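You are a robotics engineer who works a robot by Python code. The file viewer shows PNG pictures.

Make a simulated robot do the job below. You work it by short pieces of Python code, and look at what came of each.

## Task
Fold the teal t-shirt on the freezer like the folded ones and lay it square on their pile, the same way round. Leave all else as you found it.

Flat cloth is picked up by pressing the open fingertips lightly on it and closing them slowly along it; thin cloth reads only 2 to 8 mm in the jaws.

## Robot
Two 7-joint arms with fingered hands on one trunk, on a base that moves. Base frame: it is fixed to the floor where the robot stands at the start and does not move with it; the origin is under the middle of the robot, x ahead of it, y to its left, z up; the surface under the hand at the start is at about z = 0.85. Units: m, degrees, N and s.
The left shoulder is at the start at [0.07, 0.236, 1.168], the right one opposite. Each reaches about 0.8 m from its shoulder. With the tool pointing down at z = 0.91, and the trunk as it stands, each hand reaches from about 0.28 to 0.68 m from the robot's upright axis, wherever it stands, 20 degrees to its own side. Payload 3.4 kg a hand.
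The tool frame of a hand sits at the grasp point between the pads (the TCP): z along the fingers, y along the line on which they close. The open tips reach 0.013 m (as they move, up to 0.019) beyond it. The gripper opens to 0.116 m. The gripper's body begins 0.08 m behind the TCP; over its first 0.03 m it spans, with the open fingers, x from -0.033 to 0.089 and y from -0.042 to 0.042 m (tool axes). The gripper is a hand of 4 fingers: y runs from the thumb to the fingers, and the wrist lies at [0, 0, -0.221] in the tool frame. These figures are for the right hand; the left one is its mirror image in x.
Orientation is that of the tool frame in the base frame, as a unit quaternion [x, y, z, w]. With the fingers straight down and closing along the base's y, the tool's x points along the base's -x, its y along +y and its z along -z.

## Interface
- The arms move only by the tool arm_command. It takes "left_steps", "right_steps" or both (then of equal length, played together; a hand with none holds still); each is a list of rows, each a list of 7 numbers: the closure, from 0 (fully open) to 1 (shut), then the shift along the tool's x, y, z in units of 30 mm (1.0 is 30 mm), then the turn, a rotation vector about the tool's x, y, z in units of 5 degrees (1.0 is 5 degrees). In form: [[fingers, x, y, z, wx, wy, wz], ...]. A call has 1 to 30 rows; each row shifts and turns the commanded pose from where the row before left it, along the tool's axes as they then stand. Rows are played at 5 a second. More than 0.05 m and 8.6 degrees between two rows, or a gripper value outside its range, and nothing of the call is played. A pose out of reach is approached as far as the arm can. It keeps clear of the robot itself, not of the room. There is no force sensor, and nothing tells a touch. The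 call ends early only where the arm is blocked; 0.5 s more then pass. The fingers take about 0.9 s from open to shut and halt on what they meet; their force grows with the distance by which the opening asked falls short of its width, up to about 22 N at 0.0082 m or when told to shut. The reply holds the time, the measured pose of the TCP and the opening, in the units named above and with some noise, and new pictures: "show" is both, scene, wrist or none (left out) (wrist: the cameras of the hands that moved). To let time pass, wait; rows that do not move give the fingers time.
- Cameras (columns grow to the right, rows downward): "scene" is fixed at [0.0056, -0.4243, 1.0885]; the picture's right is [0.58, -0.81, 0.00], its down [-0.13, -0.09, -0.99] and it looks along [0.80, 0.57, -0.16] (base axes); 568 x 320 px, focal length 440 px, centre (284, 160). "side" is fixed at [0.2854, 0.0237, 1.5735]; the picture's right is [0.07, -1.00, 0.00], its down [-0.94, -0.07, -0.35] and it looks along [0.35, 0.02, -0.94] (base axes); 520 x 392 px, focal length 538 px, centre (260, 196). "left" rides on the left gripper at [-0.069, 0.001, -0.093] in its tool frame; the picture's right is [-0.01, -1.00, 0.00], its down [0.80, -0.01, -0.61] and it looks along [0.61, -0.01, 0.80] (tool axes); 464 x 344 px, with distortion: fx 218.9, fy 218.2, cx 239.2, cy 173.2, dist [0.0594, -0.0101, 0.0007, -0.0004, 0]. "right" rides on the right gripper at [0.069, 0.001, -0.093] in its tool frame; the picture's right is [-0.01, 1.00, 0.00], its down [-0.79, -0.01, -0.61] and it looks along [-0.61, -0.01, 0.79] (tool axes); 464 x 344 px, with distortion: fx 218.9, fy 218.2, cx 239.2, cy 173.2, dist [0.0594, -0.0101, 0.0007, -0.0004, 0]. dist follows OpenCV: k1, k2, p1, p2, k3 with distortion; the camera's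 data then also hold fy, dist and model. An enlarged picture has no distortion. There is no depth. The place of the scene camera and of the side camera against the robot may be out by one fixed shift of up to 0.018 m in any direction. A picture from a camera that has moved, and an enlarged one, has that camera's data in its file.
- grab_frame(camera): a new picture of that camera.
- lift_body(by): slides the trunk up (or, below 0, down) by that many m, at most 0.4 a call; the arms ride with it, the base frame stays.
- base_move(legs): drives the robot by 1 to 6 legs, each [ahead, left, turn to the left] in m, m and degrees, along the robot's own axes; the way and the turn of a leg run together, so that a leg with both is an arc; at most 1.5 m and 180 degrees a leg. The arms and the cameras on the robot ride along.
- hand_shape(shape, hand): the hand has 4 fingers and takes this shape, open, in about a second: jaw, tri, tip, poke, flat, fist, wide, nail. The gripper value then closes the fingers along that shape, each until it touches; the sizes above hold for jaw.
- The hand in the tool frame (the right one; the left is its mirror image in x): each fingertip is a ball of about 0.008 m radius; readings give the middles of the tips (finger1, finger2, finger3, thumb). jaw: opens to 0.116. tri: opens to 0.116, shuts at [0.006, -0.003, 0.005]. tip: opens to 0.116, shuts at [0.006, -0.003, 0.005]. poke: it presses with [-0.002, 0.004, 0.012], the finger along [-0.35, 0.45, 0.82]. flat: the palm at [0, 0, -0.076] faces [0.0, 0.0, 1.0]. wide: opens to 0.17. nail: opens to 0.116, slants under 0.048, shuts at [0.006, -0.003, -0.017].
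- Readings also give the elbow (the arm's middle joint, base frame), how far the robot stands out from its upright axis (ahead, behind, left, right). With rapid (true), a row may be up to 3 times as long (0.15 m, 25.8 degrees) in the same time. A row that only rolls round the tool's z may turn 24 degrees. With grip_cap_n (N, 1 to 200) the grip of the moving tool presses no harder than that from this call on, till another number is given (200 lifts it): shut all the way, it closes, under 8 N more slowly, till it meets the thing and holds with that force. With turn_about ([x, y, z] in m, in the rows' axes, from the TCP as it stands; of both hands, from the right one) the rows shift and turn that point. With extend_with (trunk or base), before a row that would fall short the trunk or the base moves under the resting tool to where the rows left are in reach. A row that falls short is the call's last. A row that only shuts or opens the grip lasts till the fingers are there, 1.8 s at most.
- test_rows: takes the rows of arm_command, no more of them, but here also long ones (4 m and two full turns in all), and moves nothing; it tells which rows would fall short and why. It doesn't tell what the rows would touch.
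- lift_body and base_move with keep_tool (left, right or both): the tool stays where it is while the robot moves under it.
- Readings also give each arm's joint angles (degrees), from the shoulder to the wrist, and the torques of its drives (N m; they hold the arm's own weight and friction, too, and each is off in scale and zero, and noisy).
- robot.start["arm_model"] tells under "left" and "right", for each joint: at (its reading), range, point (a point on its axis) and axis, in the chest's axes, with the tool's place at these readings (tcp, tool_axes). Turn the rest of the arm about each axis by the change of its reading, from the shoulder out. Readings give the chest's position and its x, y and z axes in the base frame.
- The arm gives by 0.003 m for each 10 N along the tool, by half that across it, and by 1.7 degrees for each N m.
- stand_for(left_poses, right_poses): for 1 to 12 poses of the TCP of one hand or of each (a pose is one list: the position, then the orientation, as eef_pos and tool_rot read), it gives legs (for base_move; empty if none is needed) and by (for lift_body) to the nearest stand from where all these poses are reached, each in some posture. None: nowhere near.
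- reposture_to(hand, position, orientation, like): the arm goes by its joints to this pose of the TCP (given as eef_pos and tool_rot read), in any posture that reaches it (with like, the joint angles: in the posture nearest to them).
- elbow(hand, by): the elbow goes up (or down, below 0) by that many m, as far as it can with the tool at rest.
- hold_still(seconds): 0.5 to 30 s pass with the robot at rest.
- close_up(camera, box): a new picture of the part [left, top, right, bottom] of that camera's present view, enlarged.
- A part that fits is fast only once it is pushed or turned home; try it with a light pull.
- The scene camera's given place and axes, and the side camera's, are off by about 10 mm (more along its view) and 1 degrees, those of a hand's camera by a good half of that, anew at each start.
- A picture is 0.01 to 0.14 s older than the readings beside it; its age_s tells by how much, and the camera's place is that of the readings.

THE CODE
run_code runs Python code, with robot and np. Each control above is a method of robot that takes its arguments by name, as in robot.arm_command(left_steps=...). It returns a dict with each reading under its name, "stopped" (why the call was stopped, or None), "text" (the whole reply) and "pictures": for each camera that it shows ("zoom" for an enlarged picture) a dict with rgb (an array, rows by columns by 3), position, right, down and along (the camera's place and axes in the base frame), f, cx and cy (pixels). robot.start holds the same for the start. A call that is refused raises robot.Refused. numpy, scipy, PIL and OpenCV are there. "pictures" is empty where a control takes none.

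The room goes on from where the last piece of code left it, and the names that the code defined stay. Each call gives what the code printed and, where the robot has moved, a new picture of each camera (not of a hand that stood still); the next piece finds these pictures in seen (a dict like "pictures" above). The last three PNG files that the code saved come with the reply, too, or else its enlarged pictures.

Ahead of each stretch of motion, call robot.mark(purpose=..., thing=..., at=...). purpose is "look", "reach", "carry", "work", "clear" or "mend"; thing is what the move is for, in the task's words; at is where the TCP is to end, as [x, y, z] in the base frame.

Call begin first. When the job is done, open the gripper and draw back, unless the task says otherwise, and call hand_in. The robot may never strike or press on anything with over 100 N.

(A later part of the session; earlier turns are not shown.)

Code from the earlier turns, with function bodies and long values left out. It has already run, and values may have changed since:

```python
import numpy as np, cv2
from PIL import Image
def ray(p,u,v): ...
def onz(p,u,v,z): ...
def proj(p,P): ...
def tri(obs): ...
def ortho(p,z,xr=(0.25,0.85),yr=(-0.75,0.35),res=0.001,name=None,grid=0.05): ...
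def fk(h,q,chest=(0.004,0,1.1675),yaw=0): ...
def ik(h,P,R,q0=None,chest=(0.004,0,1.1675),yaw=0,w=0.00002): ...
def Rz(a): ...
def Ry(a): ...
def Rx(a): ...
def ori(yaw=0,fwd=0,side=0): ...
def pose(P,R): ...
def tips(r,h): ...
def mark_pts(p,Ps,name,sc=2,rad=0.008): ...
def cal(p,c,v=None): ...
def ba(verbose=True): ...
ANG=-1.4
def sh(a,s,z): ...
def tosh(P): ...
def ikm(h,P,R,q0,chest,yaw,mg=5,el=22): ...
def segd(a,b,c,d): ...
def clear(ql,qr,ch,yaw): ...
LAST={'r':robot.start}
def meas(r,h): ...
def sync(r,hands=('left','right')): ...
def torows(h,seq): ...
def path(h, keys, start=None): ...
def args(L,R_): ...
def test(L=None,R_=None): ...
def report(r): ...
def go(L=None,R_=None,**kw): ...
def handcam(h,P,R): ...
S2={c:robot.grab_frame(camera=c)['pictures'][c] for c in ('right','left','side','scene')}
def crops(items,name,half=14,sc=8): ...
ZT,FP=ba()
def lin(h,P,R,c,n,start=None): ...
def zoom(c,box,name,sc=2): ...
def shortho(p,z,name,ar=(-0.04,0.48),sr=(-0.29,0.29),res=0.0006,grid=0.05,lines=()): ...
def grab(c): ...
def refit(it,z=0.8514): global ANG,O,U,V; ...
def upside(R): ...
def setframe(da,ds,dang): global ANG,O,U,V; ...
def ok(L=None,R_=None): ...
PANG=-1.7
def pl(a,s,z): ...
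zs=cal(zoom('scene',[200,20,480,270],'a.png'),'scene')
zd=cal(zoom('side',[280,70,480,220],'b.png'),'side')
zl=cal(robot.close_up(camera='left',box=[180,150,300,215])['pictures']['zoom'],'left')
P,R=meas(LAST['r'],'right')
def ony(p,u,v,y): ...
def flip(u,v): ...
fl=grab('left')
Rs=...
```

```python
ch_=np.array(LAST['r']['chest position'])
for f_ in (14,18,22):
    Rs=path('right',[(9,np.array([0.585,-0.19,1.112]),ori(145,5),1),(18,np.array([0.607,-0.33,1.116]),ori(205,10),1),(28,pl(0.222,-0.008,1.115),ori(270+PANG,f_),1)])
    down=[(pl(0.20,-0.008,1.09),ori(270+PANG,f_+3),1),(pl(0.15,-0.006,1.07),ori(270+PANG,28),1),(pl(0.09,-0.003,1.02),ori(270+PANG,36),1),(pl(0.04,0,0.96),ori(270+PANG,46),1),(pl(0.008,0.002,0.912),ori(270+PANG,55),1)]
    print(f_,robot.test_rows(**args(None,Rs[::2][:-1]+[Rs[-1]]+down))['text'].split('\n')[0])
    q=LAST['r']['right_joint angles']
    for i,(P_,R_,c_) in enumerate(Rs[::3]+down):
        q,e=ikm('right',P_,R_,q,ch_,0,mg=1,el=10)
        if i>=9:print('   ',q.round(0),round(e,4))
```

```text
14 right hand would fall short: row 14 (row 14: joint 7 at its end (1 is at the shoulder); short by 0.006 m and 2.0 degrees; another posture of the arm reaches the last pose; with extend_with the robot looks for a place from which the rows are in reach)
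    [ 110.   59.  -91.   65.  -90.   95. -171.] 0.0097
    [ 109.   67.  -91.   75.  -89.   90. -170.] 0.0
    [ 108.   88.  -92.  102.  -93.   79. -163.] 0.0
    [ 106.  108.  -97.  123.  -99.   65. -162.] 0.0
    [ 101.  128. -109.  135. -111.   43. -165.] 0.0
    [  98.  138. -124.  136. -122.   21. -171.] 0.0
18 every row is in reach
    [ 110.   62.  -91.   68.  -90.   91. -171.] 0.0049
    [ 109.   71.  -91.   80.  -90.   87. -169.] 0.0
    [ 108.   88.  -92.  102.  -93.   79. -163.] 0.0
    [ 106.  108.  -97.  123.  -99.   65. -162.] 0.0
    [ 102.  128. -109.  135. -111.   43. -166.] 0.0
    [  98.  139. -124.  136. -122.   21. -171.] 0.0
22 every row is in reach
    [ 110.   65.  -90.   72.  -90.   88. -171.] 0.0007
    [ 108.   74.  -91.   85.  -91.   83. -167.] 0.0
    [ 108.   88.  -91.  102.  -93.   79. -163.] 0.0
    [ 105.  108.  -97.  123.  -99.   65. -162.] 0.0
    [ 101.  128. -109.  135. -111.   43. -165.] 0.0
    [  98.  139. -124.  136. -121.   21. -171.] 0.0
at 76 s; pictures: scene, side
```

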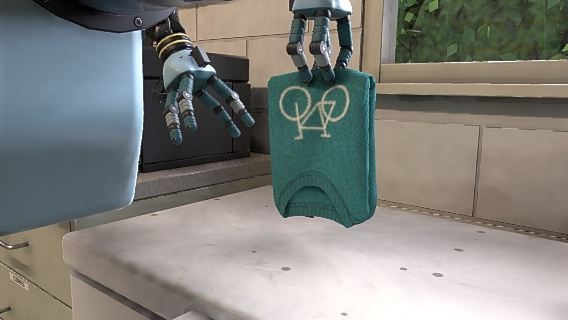

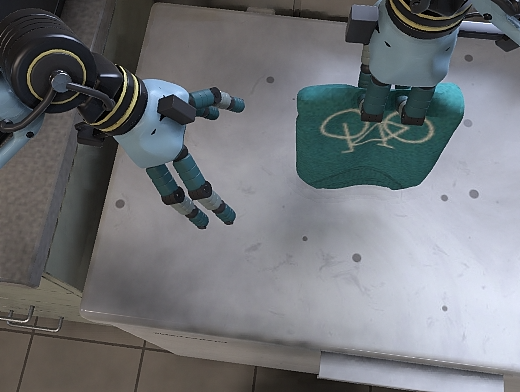

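```python
p2=cal(S2['right'],'right')
print('washer foot',onz(p2,408,163,0).round(2),onz(p2,425,100,0).round(2),'rack',onz(p2,405,186,0.0).round(2),onz(p2,430,215,0.0).round(2),'rod',onz(p2,277,270,0).round(2))
print('lid front',onz(p2,215,237,0.835).round(3),onz(p2,280,232,0.835).round(3))
ortho(p2,0.0,xr=(-0.8,0.9),yr=(-1.8,0.2),res=0.002,name='a.png',grid=0.2)
print(robot.stand_for(right_poses=[pose((0.68,-0.60,0.95),ori(180,0))])['text'])
zoom('right',[232,0,464,200],'b.png');
```

```text
washer foot [-0.26 -1.31  0.  ] [ 0.14 -1.29  0.  ] rack [-0.45 -1.34  0.  ] [-0.78 -1.58  0.  ] rod [-1.37 -0.42  0.  ]
lid front [ 0.32  -0.303  0.835] [ 0.311 -0.446  0.835]
legs: [[-0.075, -0.375, 0.0], [0.0, 0.0, 60.0]]
by: 0.0
at 76 s; pictures: scene, side, a.png, b.png
```

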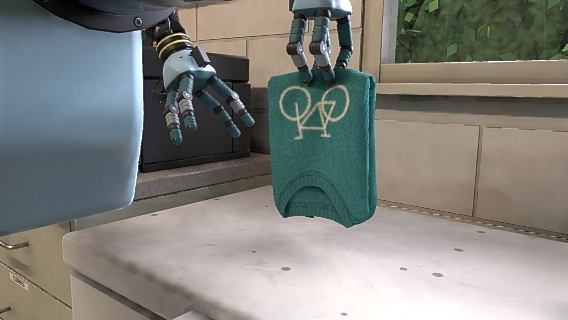

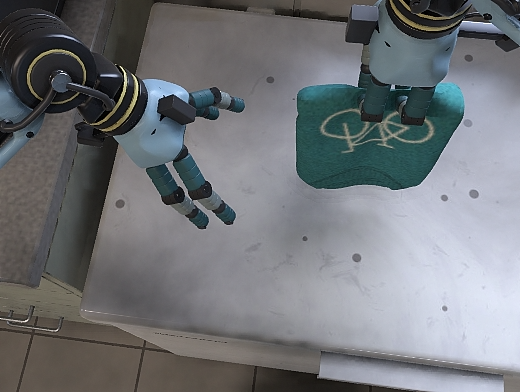

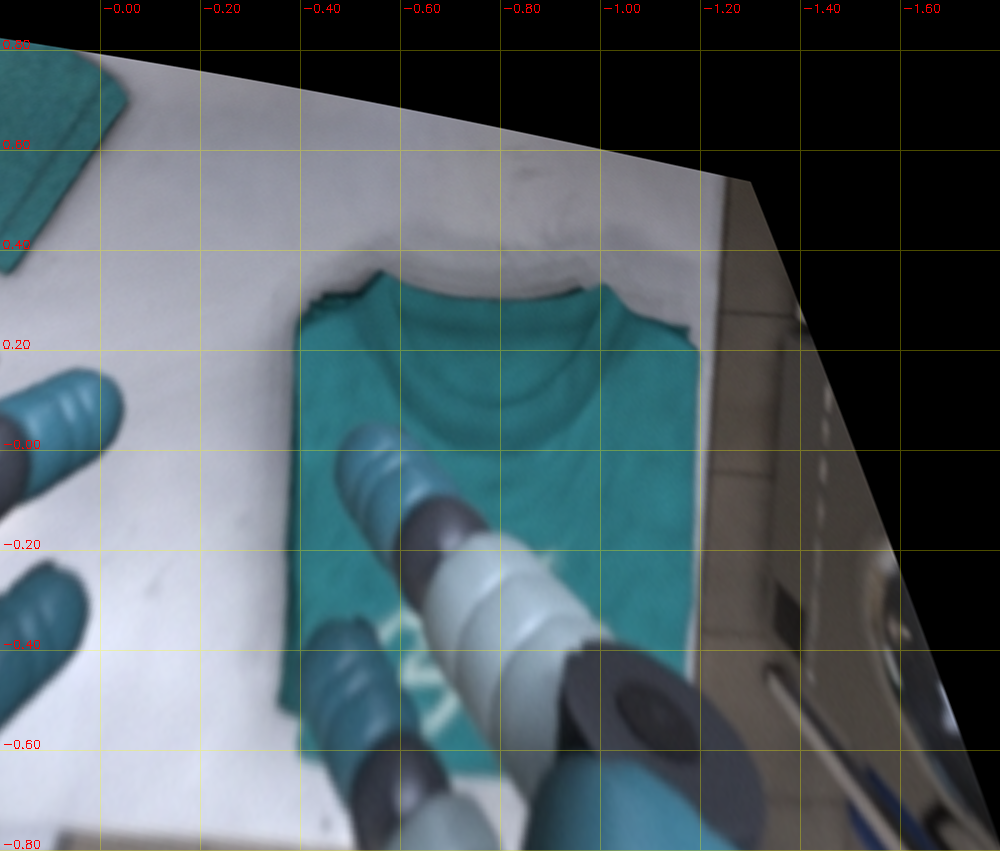

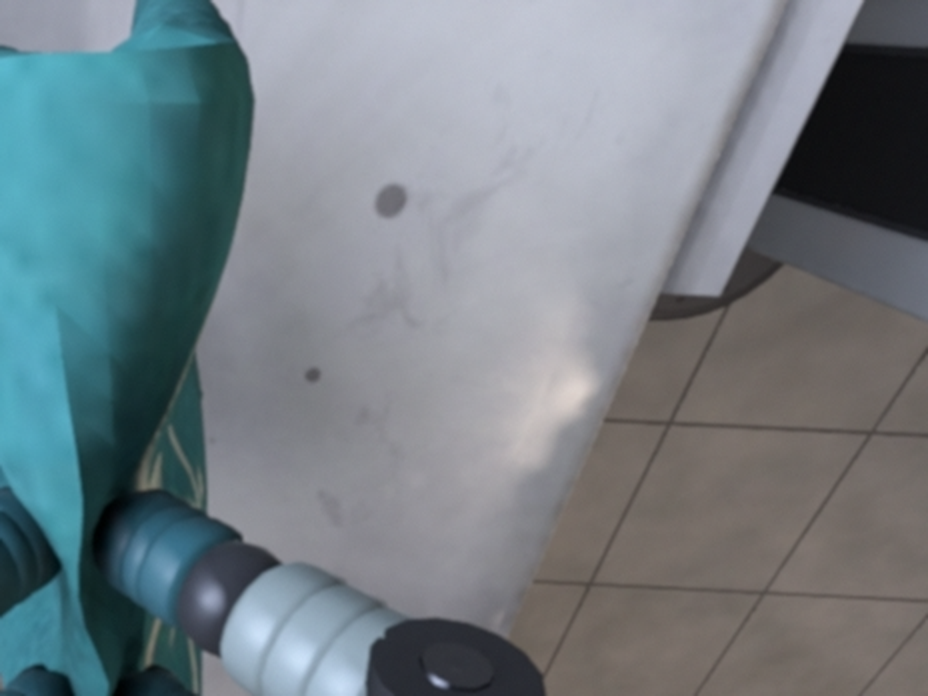

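```python
before=LAST['r']
r=robot.base_move(legs=[[-0.035,-0.22,0]]);print(r['stopped'],r['robot x, y, heading'],r['chest position']);sync(r);report(r)
ch_=np.array(r['chest position'])
Rs=path('right',[(9,np.array([0.565,-0.34,1.116]),ori(145,4),1),(18,np.array([0.605,-0.43,1.119]),ori(205,7),1),(28,pl(0.226,-0.008,1.115),ori(270+PANG,10),1)])
down=[(pl(0.20,-0.008,1.09),ori(270+PANG,14),1),(pl(0.15,-0.006,1.07),ori(270+PANG,24),1),(pl(0.09,-0.003,1.02),ori(270+PANG,34),1),(pl(0.04,0,0.96),ori(270+PANG,44),1),(pl(0.008,0.002,0.912),ori(270+PANG,50),1),(pl(-0.03,0.002,0.915),ori(270+PANG,50),1)]
print(robot.test_rows(**args(None,Rs[::2][:-1]+[Rs[-1]]+down))['text'].split('\n')[0])
q=r['right_joint angles']
for i,(P_,R_,c_) in enumerate(Rs[::3]+down):
    q,e=ikm('right',P_,R_,q,ch_,0,mg=1,el=10)
    if i>=9:print('   ',q.round(0),round(e,4))
```

```text
None [0.0235, -0.2795, 0.2] [0.0292, -0.2758, 1.1677]
t 78.0 stopped None
left [ 0.4934 -0.1189  1.0204] err mm [0. 0. 0.] deg [0. 0. 0.] w 0.1157 q [73.3, 59.5, -63.2, 104.8, -70.1, 79.4, 43.4]
right [ 0.5418 -0.2895  1.1053] err mm [0. 0. 0.] deg [0. 0. 0.] w 0.0139 q [104.3, 9.8, -80.7, 67.6, -82.8, 104.9, 61.2]
right hand would fall short: row 18, 19, 20 (row 18: joint 4 at its end (1 is at the shoulder); short by 0.034 m and 4.0 degrees; the last pose is in reach with the trunk moved by 0.1 m; with extend_with the robot looks for a place from which the rows are in reach)
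    [ 104.   32.  -82.   59.  -92.  101. -152.] 0.0
    [ 101.   43.  -81.   79.  -94.   96. -143.] 0.0
    [  98.   58.  -81.  107.  -99.   88. -130.] 0.0
    [  91.   73.  -84.  133. -114.   78. -116.] 0.0
    [  46.   76.  -56.  143. -139.   76. -111.] 0.0256
    [ 101.   72. -132.  143. -163.   65.  -84.] 0.0473
    [ 106.   41. -146.  143. -163.   86.  -52.] 0.0781
at 78 s; pictures: scene, right, left, side
```

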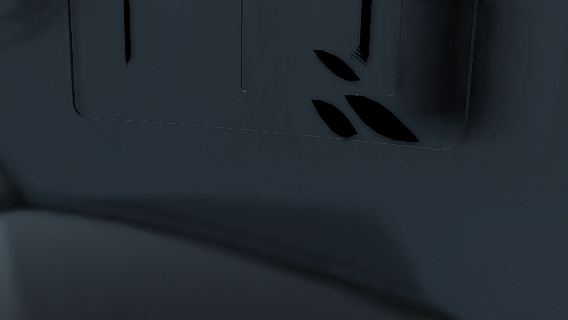

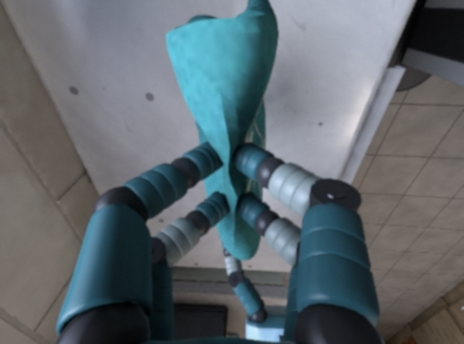

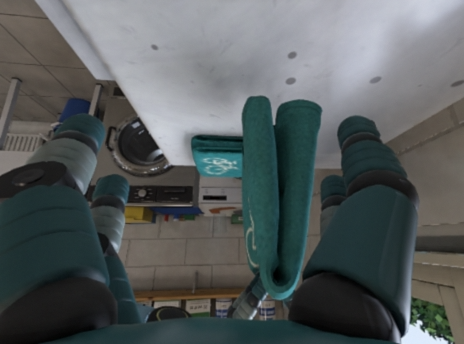

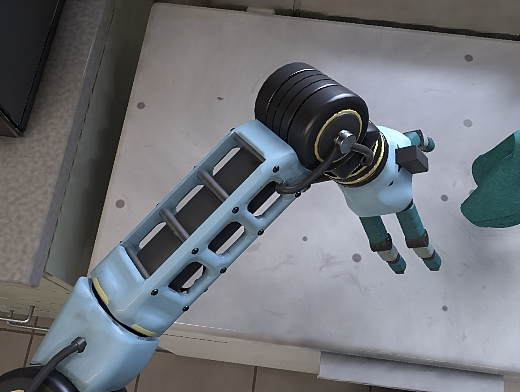

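```python
r=robot.lift_body(by=0.12,keep_tool='right');print(r['stopped'],r['chest position']);sync(r);report(r)
Rs=path('right',[(9,np.array([0.565,-0.34,1.116]),ori(145,4),1),(18,np.array([0.605,-0.43,1.119]),ori(205,7),1),(28,pl(0.226,-0.008,1.115),ori(270+PANG,10),1)])
t=robot.test_rows(**args(None,Rs[::2][:-1]+[Rs[-1]]+down))['text'].split('\n')[0];print(t)
def lzoom(box,name):
    z=robot.close_up(camera='left',box=box)['pictures']['zoom'];Image.fromarray(z['rgb'][::-1,::-1]).resize((928,688),Image.LANCZOS).save(name);return cal(z,'left')
if ok(None,Rs) and 'every row' in t:
    r=go(None,Rs)
    zl=lzoom([160,70,360,250],'a.png')
    mark_pts(grab('side'),tips(r,'left'),'b.png');mark_pts(grab('left'),[np.r_[FP['dot2'],ZT],np.r_[FP['dot'],ZT],pl(0,0.09,0.883),pl(0,-0.09,0.883),pl(0.216,0.052,0.88),pl(0.216,-0.052,0.88)],'c.png',sc=3,rad=0.006)
```

```text
None [0.0285, -0.2782, 1.288]
t 82.6 stopped None
left [ 0.4944 -0.1233  1.14  ] err mm [0. 0. 0.] deg [0. 0. 0.] w 0.1157 q [73.4, 59.6, -63.4, 104.9, -70.0, 79.3, 43.3]
right [ 0.5394 -0.2899  1.104 ] err mm [0. 0. 0.] deg [0. 0. 0.] w 0.0129 q [93.2, 13.8, -87.0, 77.1, -89.6, 93.3, 64.7]
right hand would fall short: row 18, 19, 20 (row 18: joint 5 at its end (1 is at the shoulder); short by 0.016 m and 2.0 degrees; another posture of the arm reaches the last pose; with extend_with the robot looks for a place from which the rows are in reach)
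every row is in reach
right fingertips at the last pose, as now bent (base frame): [[0.647, -0.508, 1.116], [0.647, -0.546, 1.116], [0.63, -0.545, 1.112], [0.63, -0.508, 1.112]]
at 83 s; pictures: scene, left, side
```

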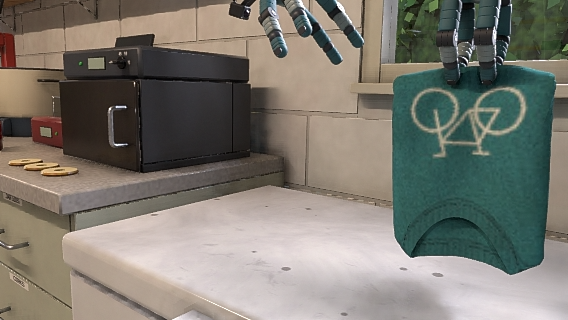

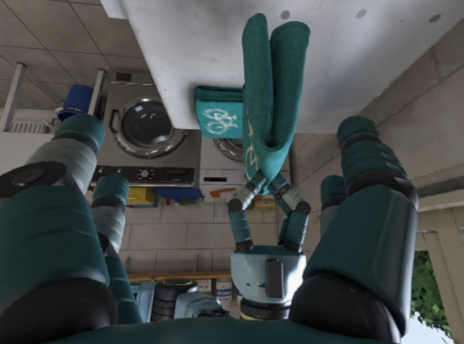

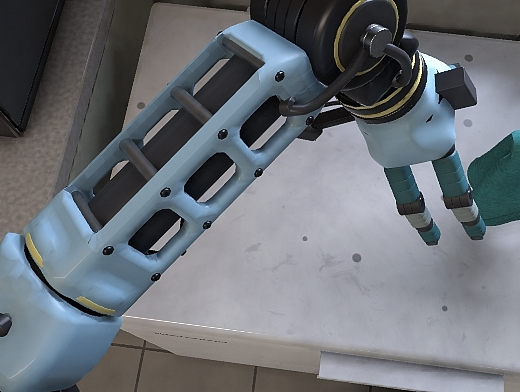

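```python
ch_=np.array(r['chest position'])
for fe in (28,34,40,45):
    dn=[(pl(0.20,-0.008,1.09),ori(270+PANG,13),1),(pl(0.15,-0.006,1.07),ori(270+PANG,18),1),(pl(0.09,-0.003,1.02),ori(270+PANG,0.55*fe+5),1),(pl(0.04,0,0.96),ori(270+PANG,0.8*fe),1),(pl(0.008,0.002,0.912),ori(270+PANG,fe),1),(pl(-0.03,0.002,0.915),ori(270+PANG,fe),1)]
    print(fe,robot.test_rows(**args(None,Rs[::2][:-1]+[Rs[-1]]+dn))['text'].split('\n')[0])
    q=r['right_joint angles']
    for i,(P_,R_,c_) in enumerate(Rs[::3]+dn):
        q,e=ikm('right',P_,R_,q,ch_,0,mg=1,el=10)
        if i>=13:print('   ',q.round(0),round(e,4))
```

```text
28 every row is in reach
    [  76.   69. -101.  129. -132.   66. -107.] 0.0
    [  66.   70. -106.  133. -154.   62.  -95.] 0.0
    [  64.   74. -108.  139. -160.   65.  -92.] 0.0
34 right hand would fall short: row 20 (row 20: joint 5 at its end (1 is at the shoulder); short by 0.04 m and 1.0 degrees; another posture of the arm reaches the last pose; with extend_with the robot looks for a place from which the rows are in reach)
    [  74.   71. -102.  132. -140.   65. -103.] 0.0
    [  81.   67. -126.  134. -163.   60.  -84.] 0.0046
    [  95.   65. -142.  140. -163.   63.  -76.] 0.0143
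40 right hand would fall short: row 19, 20 (row 19: joint 5 at its end (1 is at the shoulder); short by 0.026 m and 4.0 degrees; another posture of the arm reaches the last pose; with extend_with the robot looks for a place from which the rows are in reach)
    [  71.   72. -103.  134. -149.   64.  -99.] 0.0
    [ 100.   55. -146.  134. -163.   61.  -68.] 0.0237
    [  99.   57. -146.  140. -163.   66.  -68.] 0.0325
45 right hand would fall short: row 19, 20 (row 19: joint 5 at its end (1 is at the shoulder); short by 0.043 m and 7.0 degrees; another posture of the arm reaches the last pose; with extend_with the robot looks for a place from which the rows are in reach)
    [  69.   73. -103.  136. -157.   63.  -95.] 0.0
    [ 100.   50. -146.  134. -163.   66.  -63.] 0.0384
    [  98.   48. -146.  139. -163.   74.  -60.] 0.0465
at 83 s; pictures: scene, side
```

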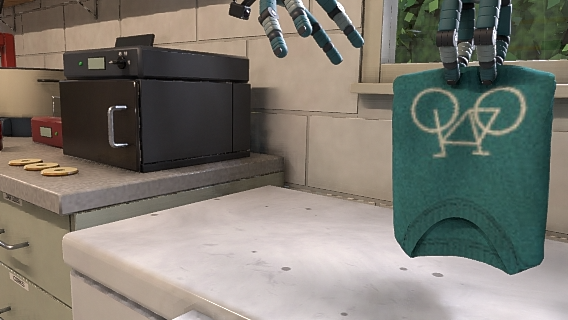

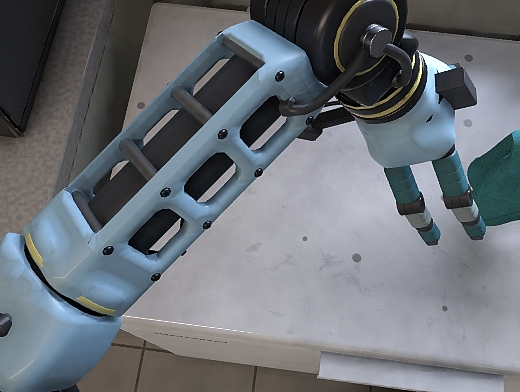

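```python
robot.mark(purpose='carry',thing='folded teal t-shirt to the pile',at=[float(x) for x in pl(0.008,0.002,0.912)])
r=go(None,Rs)
zl=lzoom([170,60,370,250],'a.png')
mark_pts(grab('side'),tips(r,'left'),'b.png');mark_pts(grab('left'),[np.r_[FP['dot2'],ZT],np.r_[FP['dot'],ZT],pl(0,0.09,0.883),pl(0,-0.09,0.883),pl(0.216,0.052,0.88),pl(0.216,-0.052,0.88)],'c.png',sc=3,rad=0.006);
```

```text
t 89.4 stopped None
left [ 0.4929 -0.1244  1.1407] err mm [-1.5 -1.1  0.7] deg [0. 0. 0.] w 0.1157 q [73.5, 59.6, -63.3, 104.9, -69.9, 79.4, 43.5]
right [ 0.6382 -0.527   1.1171] err mm [ 0.5 -1.8  2.1] deg [-0.  -0.1  0.2] w 0.0117 q [93.9, 39.5, -87.1, 71.7, -94.3, 87.5, -146.0]
at 91 s; pictures: scene, right, side, a.png, b.png, c.png
```

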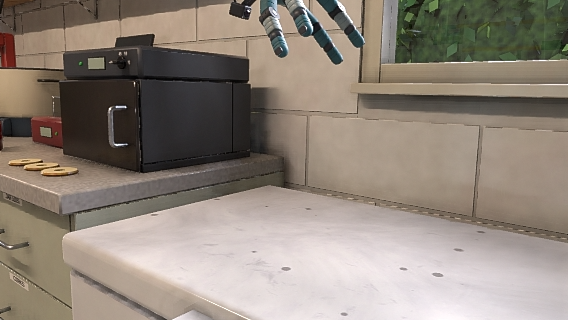

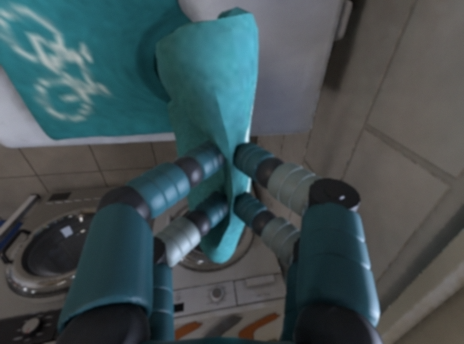

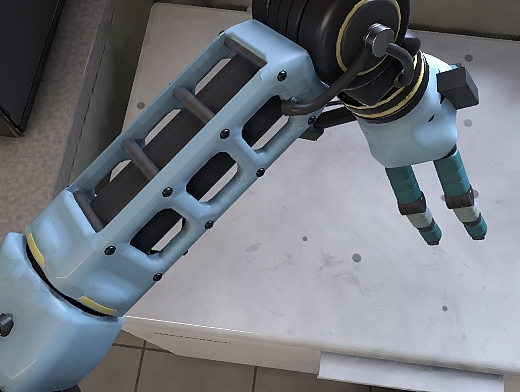

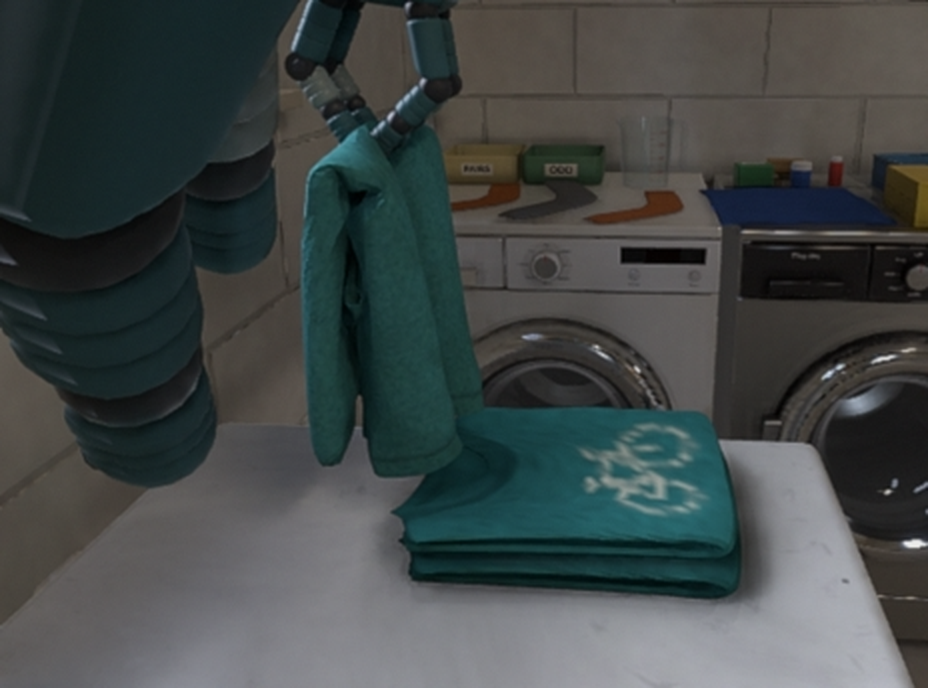

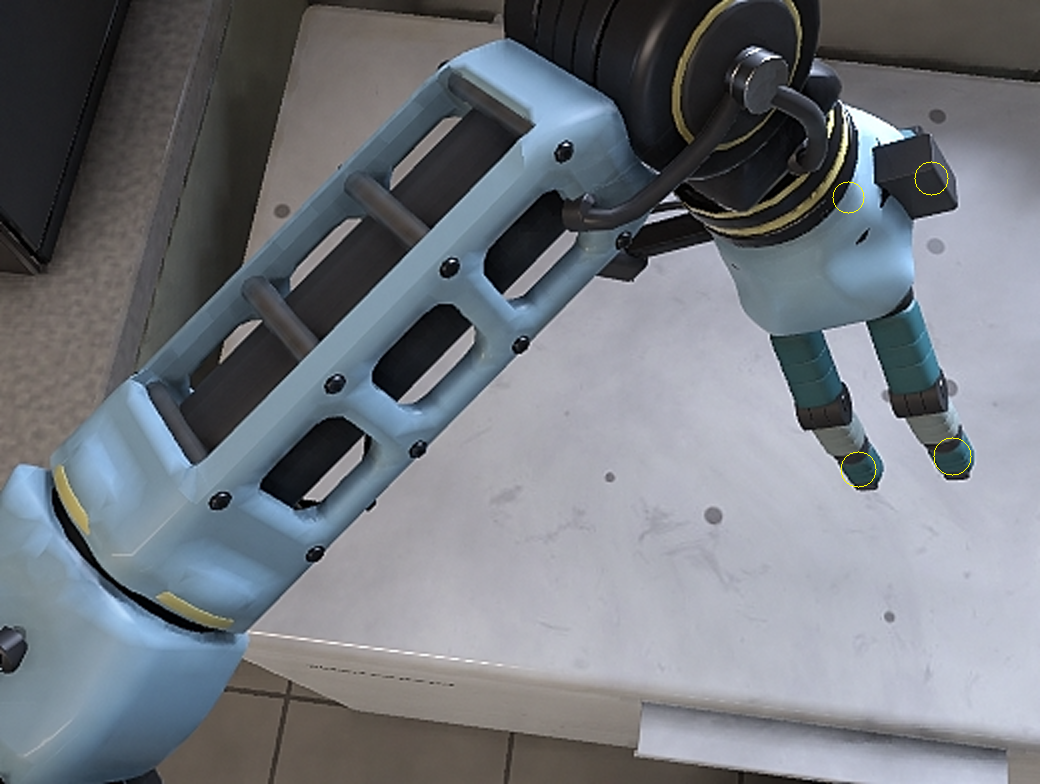

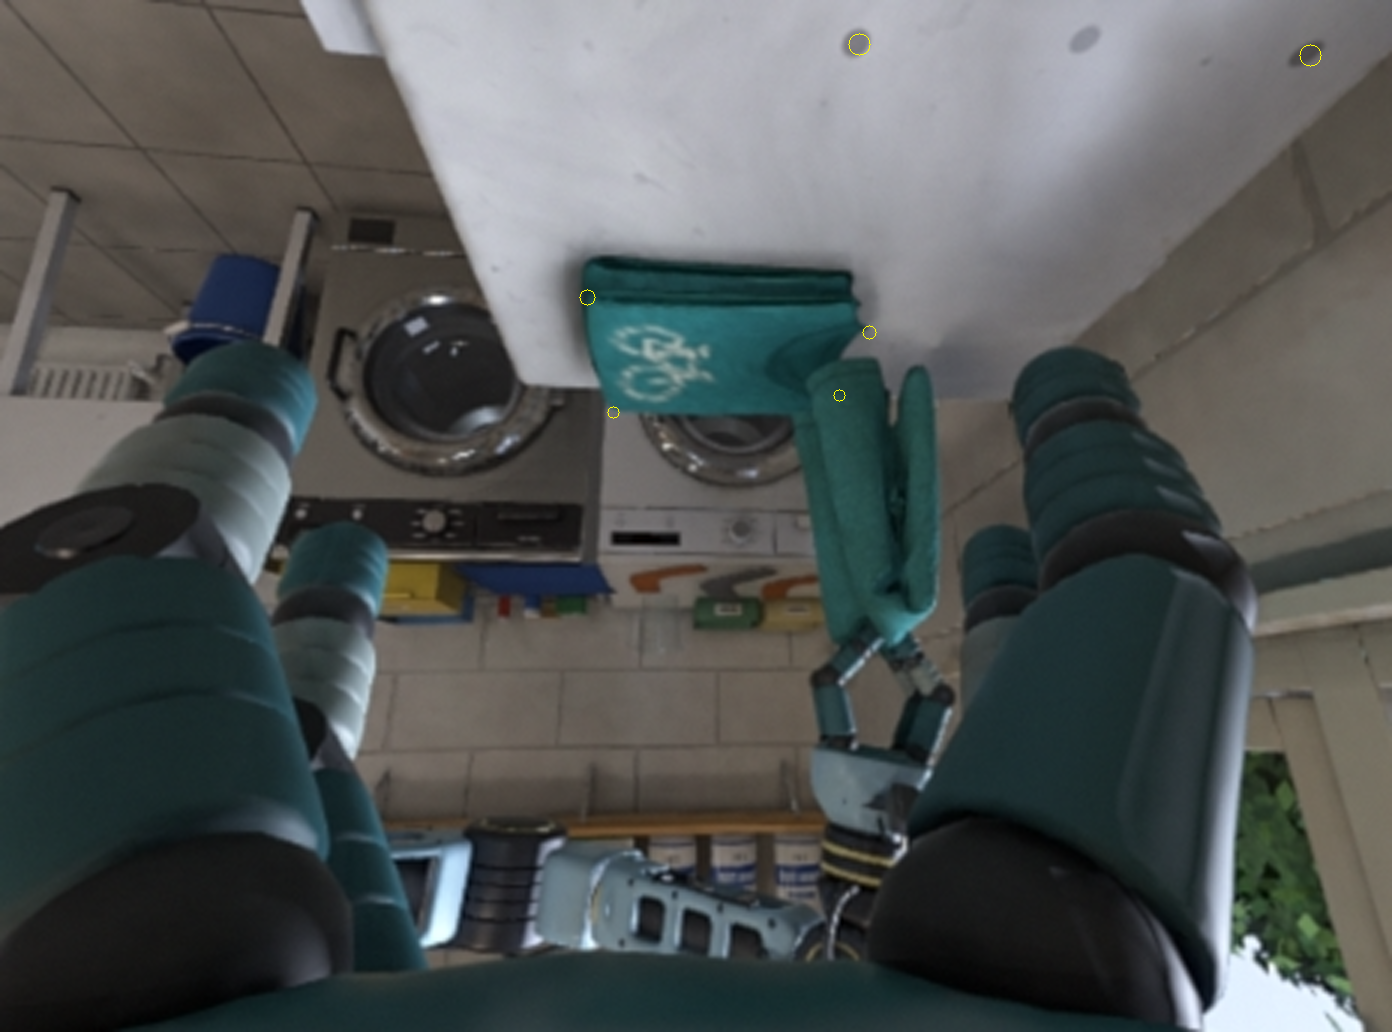

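```python
zl=lzoom([245,85,335,155],'a.png')
zr=cal(zoom('right',[60,0,330,200],'b.png'),'right')
ortho(grab('right'),0.887,xr=(0.38,0.72),yr=(-0.65,-0.37),res=0.0004,name='c.png',grid=0.02);
```

```text
at 91 s; pictures: a.png, b.png, c.png
```

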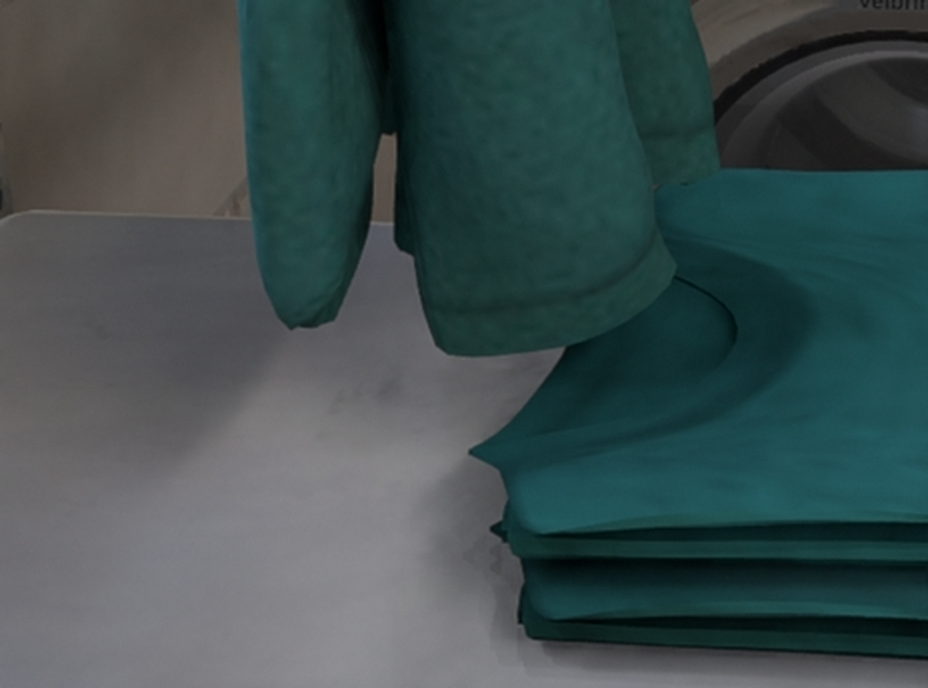

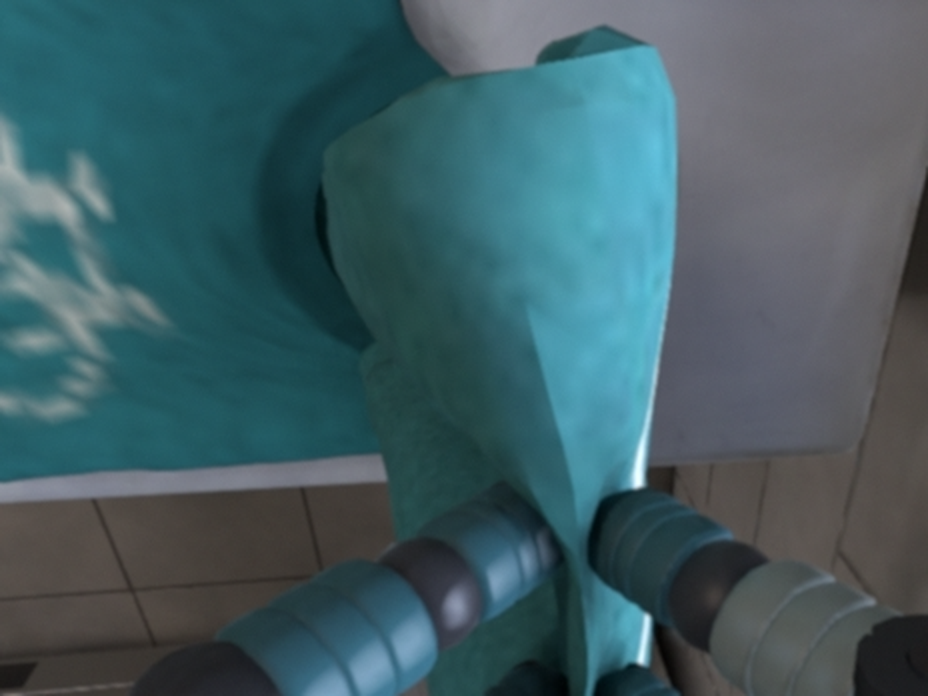

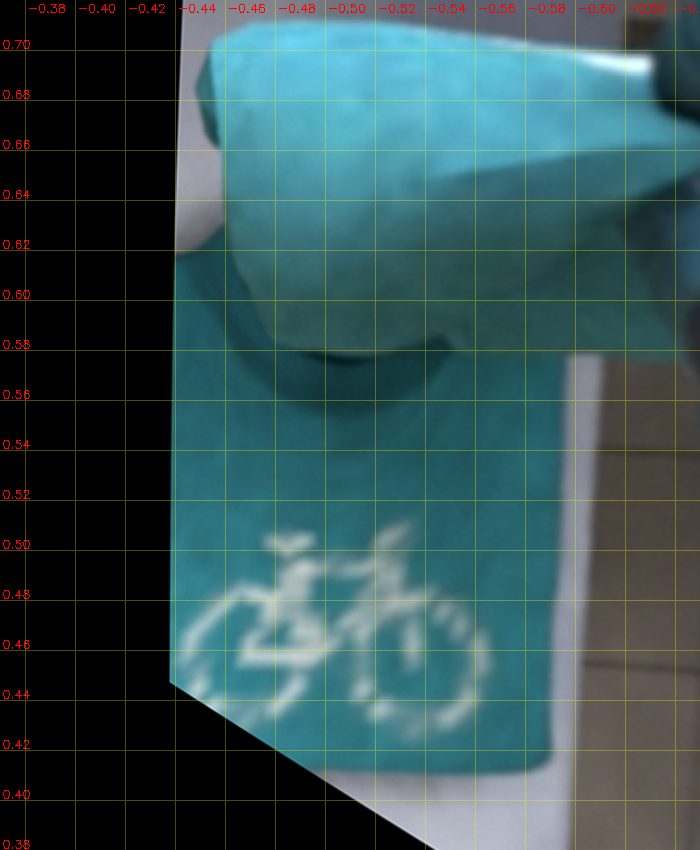

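```python
Pp=np.array([0.412,-0.506]);PANG=-1.6
def topl(P):
    th=np.radians(PANG);d=np.array(P)[:2]-Pp;return np.array([d@[np.cos(th),np.sin(th)],d@[-np.sin(th),np.cos(th)],P[2]])
def onzf(p,u,v,z): return onz(p,*flip(u,v),z)
for nm,u,v in [('hem left corner',445,355),('near crest',678,275),('far crest',720,170),('left shoulder',295,328),('collar tip?',400,245)]:
    print(nm,[topl(onzf(zl,u,v,z)).round(3).tolist() for z in (0.895,0.905,0.915)])
print('pile collar tip',topl(onzf(zl,469,451,0.881)),'shoulder',topl(onzf(zl,520,528,0.879)))
print('TCP',topl(meas(LAST['r'],'right')[0]))
```

```text
hem left corner [[0.223, 0.037, 0.895], [0.218, 0.053, 0.905], [0.213, 0.069, 0.915]]
near crest [[0.174, -0.004, 0.895], [0.17, 0.014, 0.905], [0.167, 0.031, 0.915]]
far crest [[0.172, -0.064, 0.895], [0.169, -0.044, 0.905], [0.165, -0.024, 0.915]]
left shoulder [[0.264, 0.026, 0.895], [0.257, 0.043, 0.905], [0.251, 0.059, 0.915]]
collar tip? [[0.25, -0.016, 0.895], [0.244, 0.002, 0.905], [0.238, 0.02, 0.915]]
pile collar tip [0.21352576 0.05569868 0.881     ] shoulder [0.19516221 0.08170094 0.879     ]
TCP [ 0.22669816 -0.01467594  1.1171    ]
at 91 s; pictures: none, as the robot has not moved
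```

```python
Y=270+PANG
Rs=path('right',[(4,pl(0.258,-0.008,1.104),ori(Y,10),1),(7,pl(0.252,-0.008,1.084),ori(Y,11),1),(11,pl(0.20,-0.007,1.076),ori(Y,14),1),(16,pl(0.15,-0.006,1.056),ori(Y,18),1)])
if ok(None,Rs):
    r=go(None,Rs)
    zl=lzoom([180,70,340,220],'a.png');zl2=lzoom([235,80,325,150],'b.png')
```

```text
every row is in reach
right fingertips at the last pose, as now bent (base frame): [[0.571, -0.499, 1.058], [0.57, -0.537, 1.057], [0.555, -0.536, 1.051], [0.555, -0.498, 1.051]]
t 94.9 stopped None
left [ 0.4929 -0.1247  1.1408] err mm [-1.5 -1.4  0.8] deg [0. 0. 0.] w 0.1157 q [73.3, 59.5, -63.4, 104.9, -70.0, 79.2, 43.3]
right [ 0.5631 -0.5165  1.0576] err mm [ 1.3 -0.3  1.6] deg [0.1 0.3 0.4] w 0.0116 q [88.4, 57.0, -91.5, 105.6, -105.2, 75.8, -127.8]
at 95 s; pictures: scene, right, side, a.png, b.png
```

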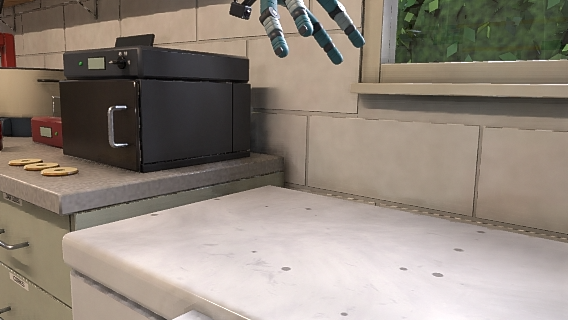

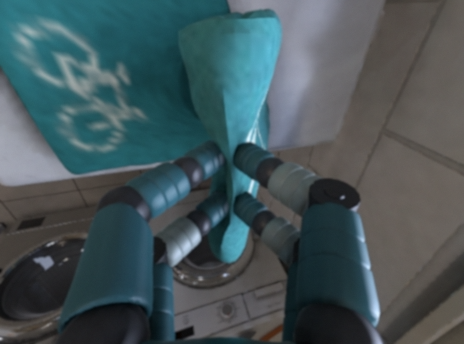

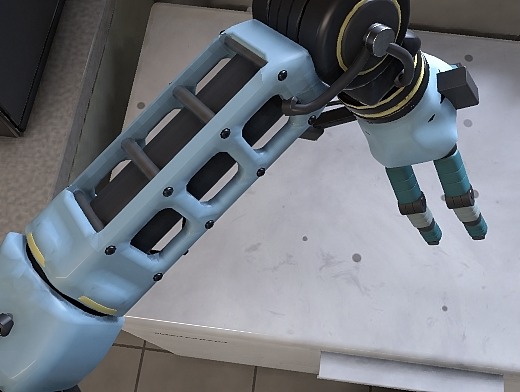

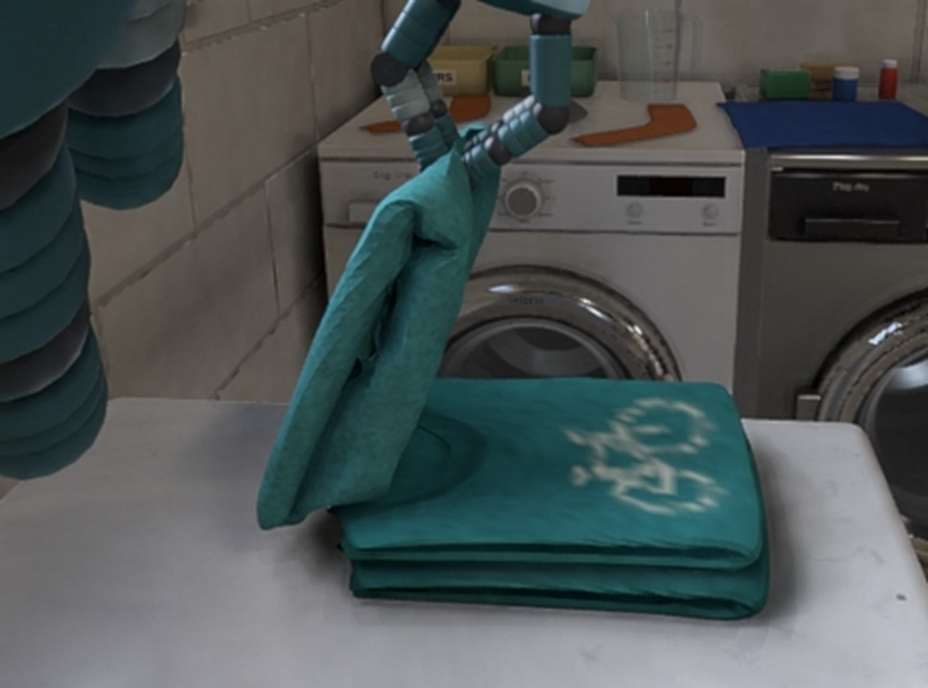

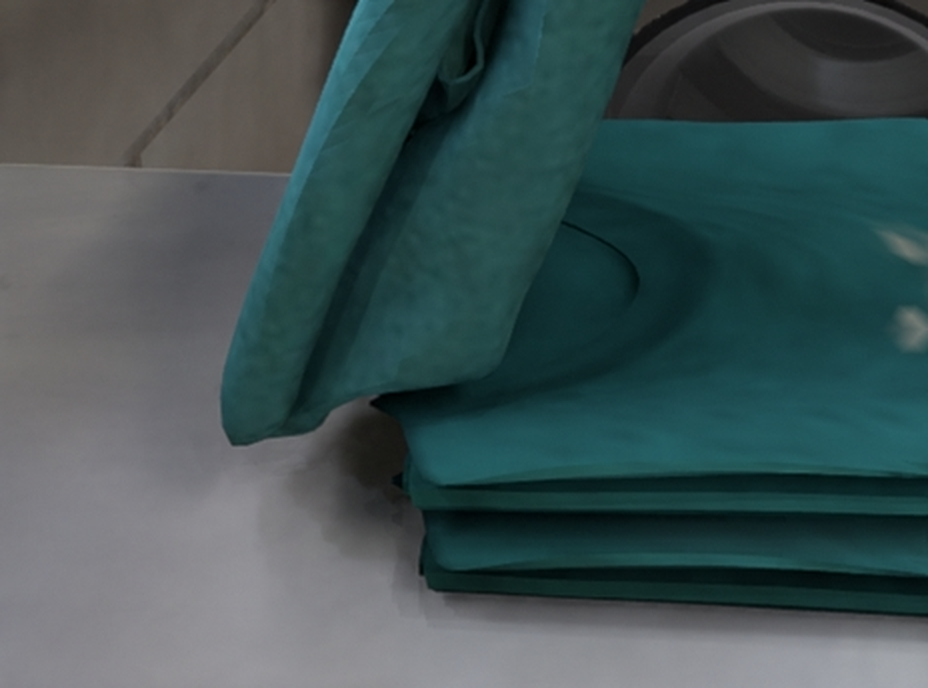

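```python
Rs=path('right',[(5,pl(0.098,-0.004,1.042),ori(Y,22),1),(10,pl(0.052,-0.002,1.003),ori(Y,25),1),(14,pl(0.024,0.0,0.96),ori(Y,27),1)])
if ok(None,Rs):
    r=go(None,Rs)
    zl=lzoom([180,60,340,190],'a.png');zoom('right',[0,0,464,344],'b.png')
```

```text
every row is in reach
right fingertips at the last pose, as now bent (base frame): [[0.446, -0.49, 0.963], [0.444, -0.528, 0.962], [0.43, -0.527, 0.954], [0.43, -0.489, 0.954]]
t 98.2 stopped None
left [ 0.4928 -0.1248  1.1408] err mm [-1.6 -1.5  0.8] deg [0. 0. 0.] w 0.1157 q [73.3, 59.4, -63.4, 104.7, -70.0, 79.3, 43.3]
right [ 0.4371 -0.5089  0.9622] err mm [ 1.1 -2.2  2.2] deg [0.2 0.1 0.1] w 0.0111 q [72.7, 72.9, -101.2, 136.1, -141.3, 66.2, -101.9]
at 98 s; pictures: scene, right, side, a.png, b.png
```

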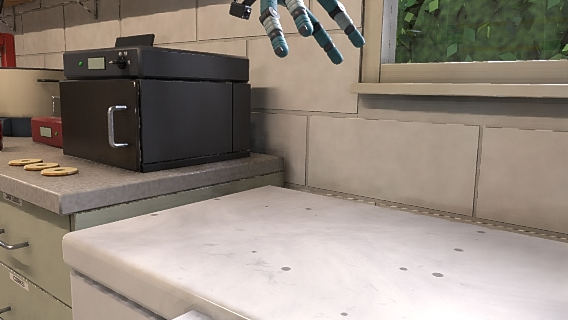

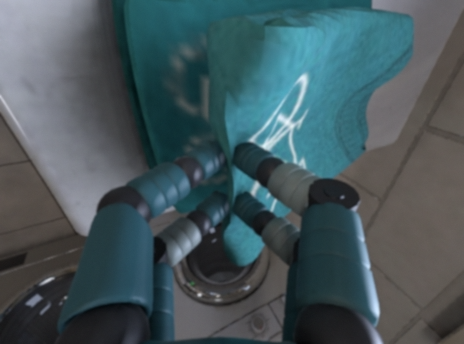

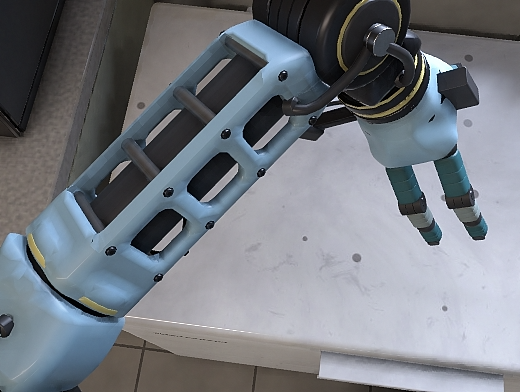

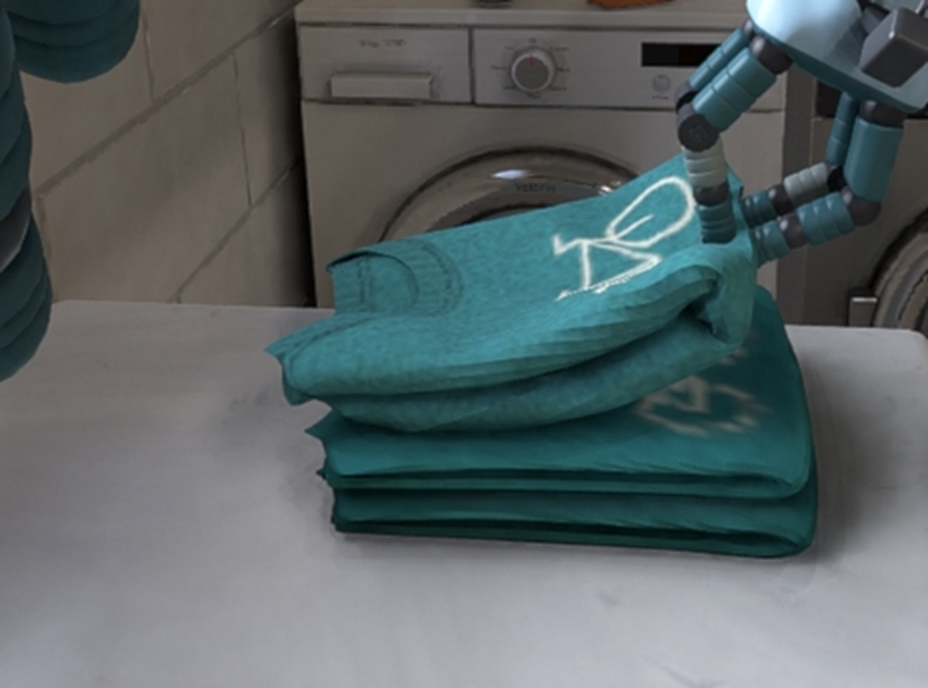

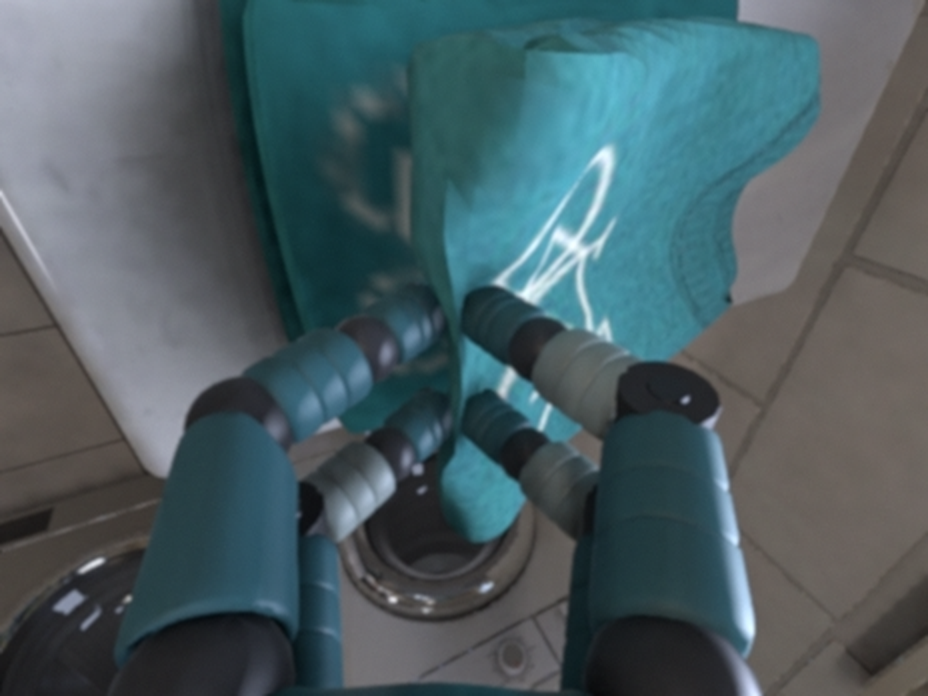

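```python
zr=cal(robot.close_up(camera='right',box=[0,0,464,344])['pictures']['zoom'],'right')
for nm,a,b in [('left collar tip',(265,350),(820,100)),('right collar tip',(328,265),(733,300)),('left shoulder',(290,402),(815,38))]:
    X,e=tri([(zl,*flip(*a)),(zr,b[0]/2,b[1]/2)]);print(nm,topl(X).round(4),np.round(e,4))
zr2=cal(zoom('right',[300,0,464,180],'a.png'),'right');zl2=lzoom([255,85,315,140],'b.png')
ortho(grab('right'),0.91,xr=(0.38,0.72),yr=(-0.65,-0.37),res=0.0004,name='c.png',grid=0.02);
```

```text
left collar tip [0.231 0.047 0.914] [0.0003 0.0003]
right collar tip [ 0.2309 -0.0588  0.9057] [0.0025 0.0025]
left shoulder [0.2151 0.0716 0.9078] [0.0031 0.0031]
at 98 s; pictures: a.png, b.png, c.png
```

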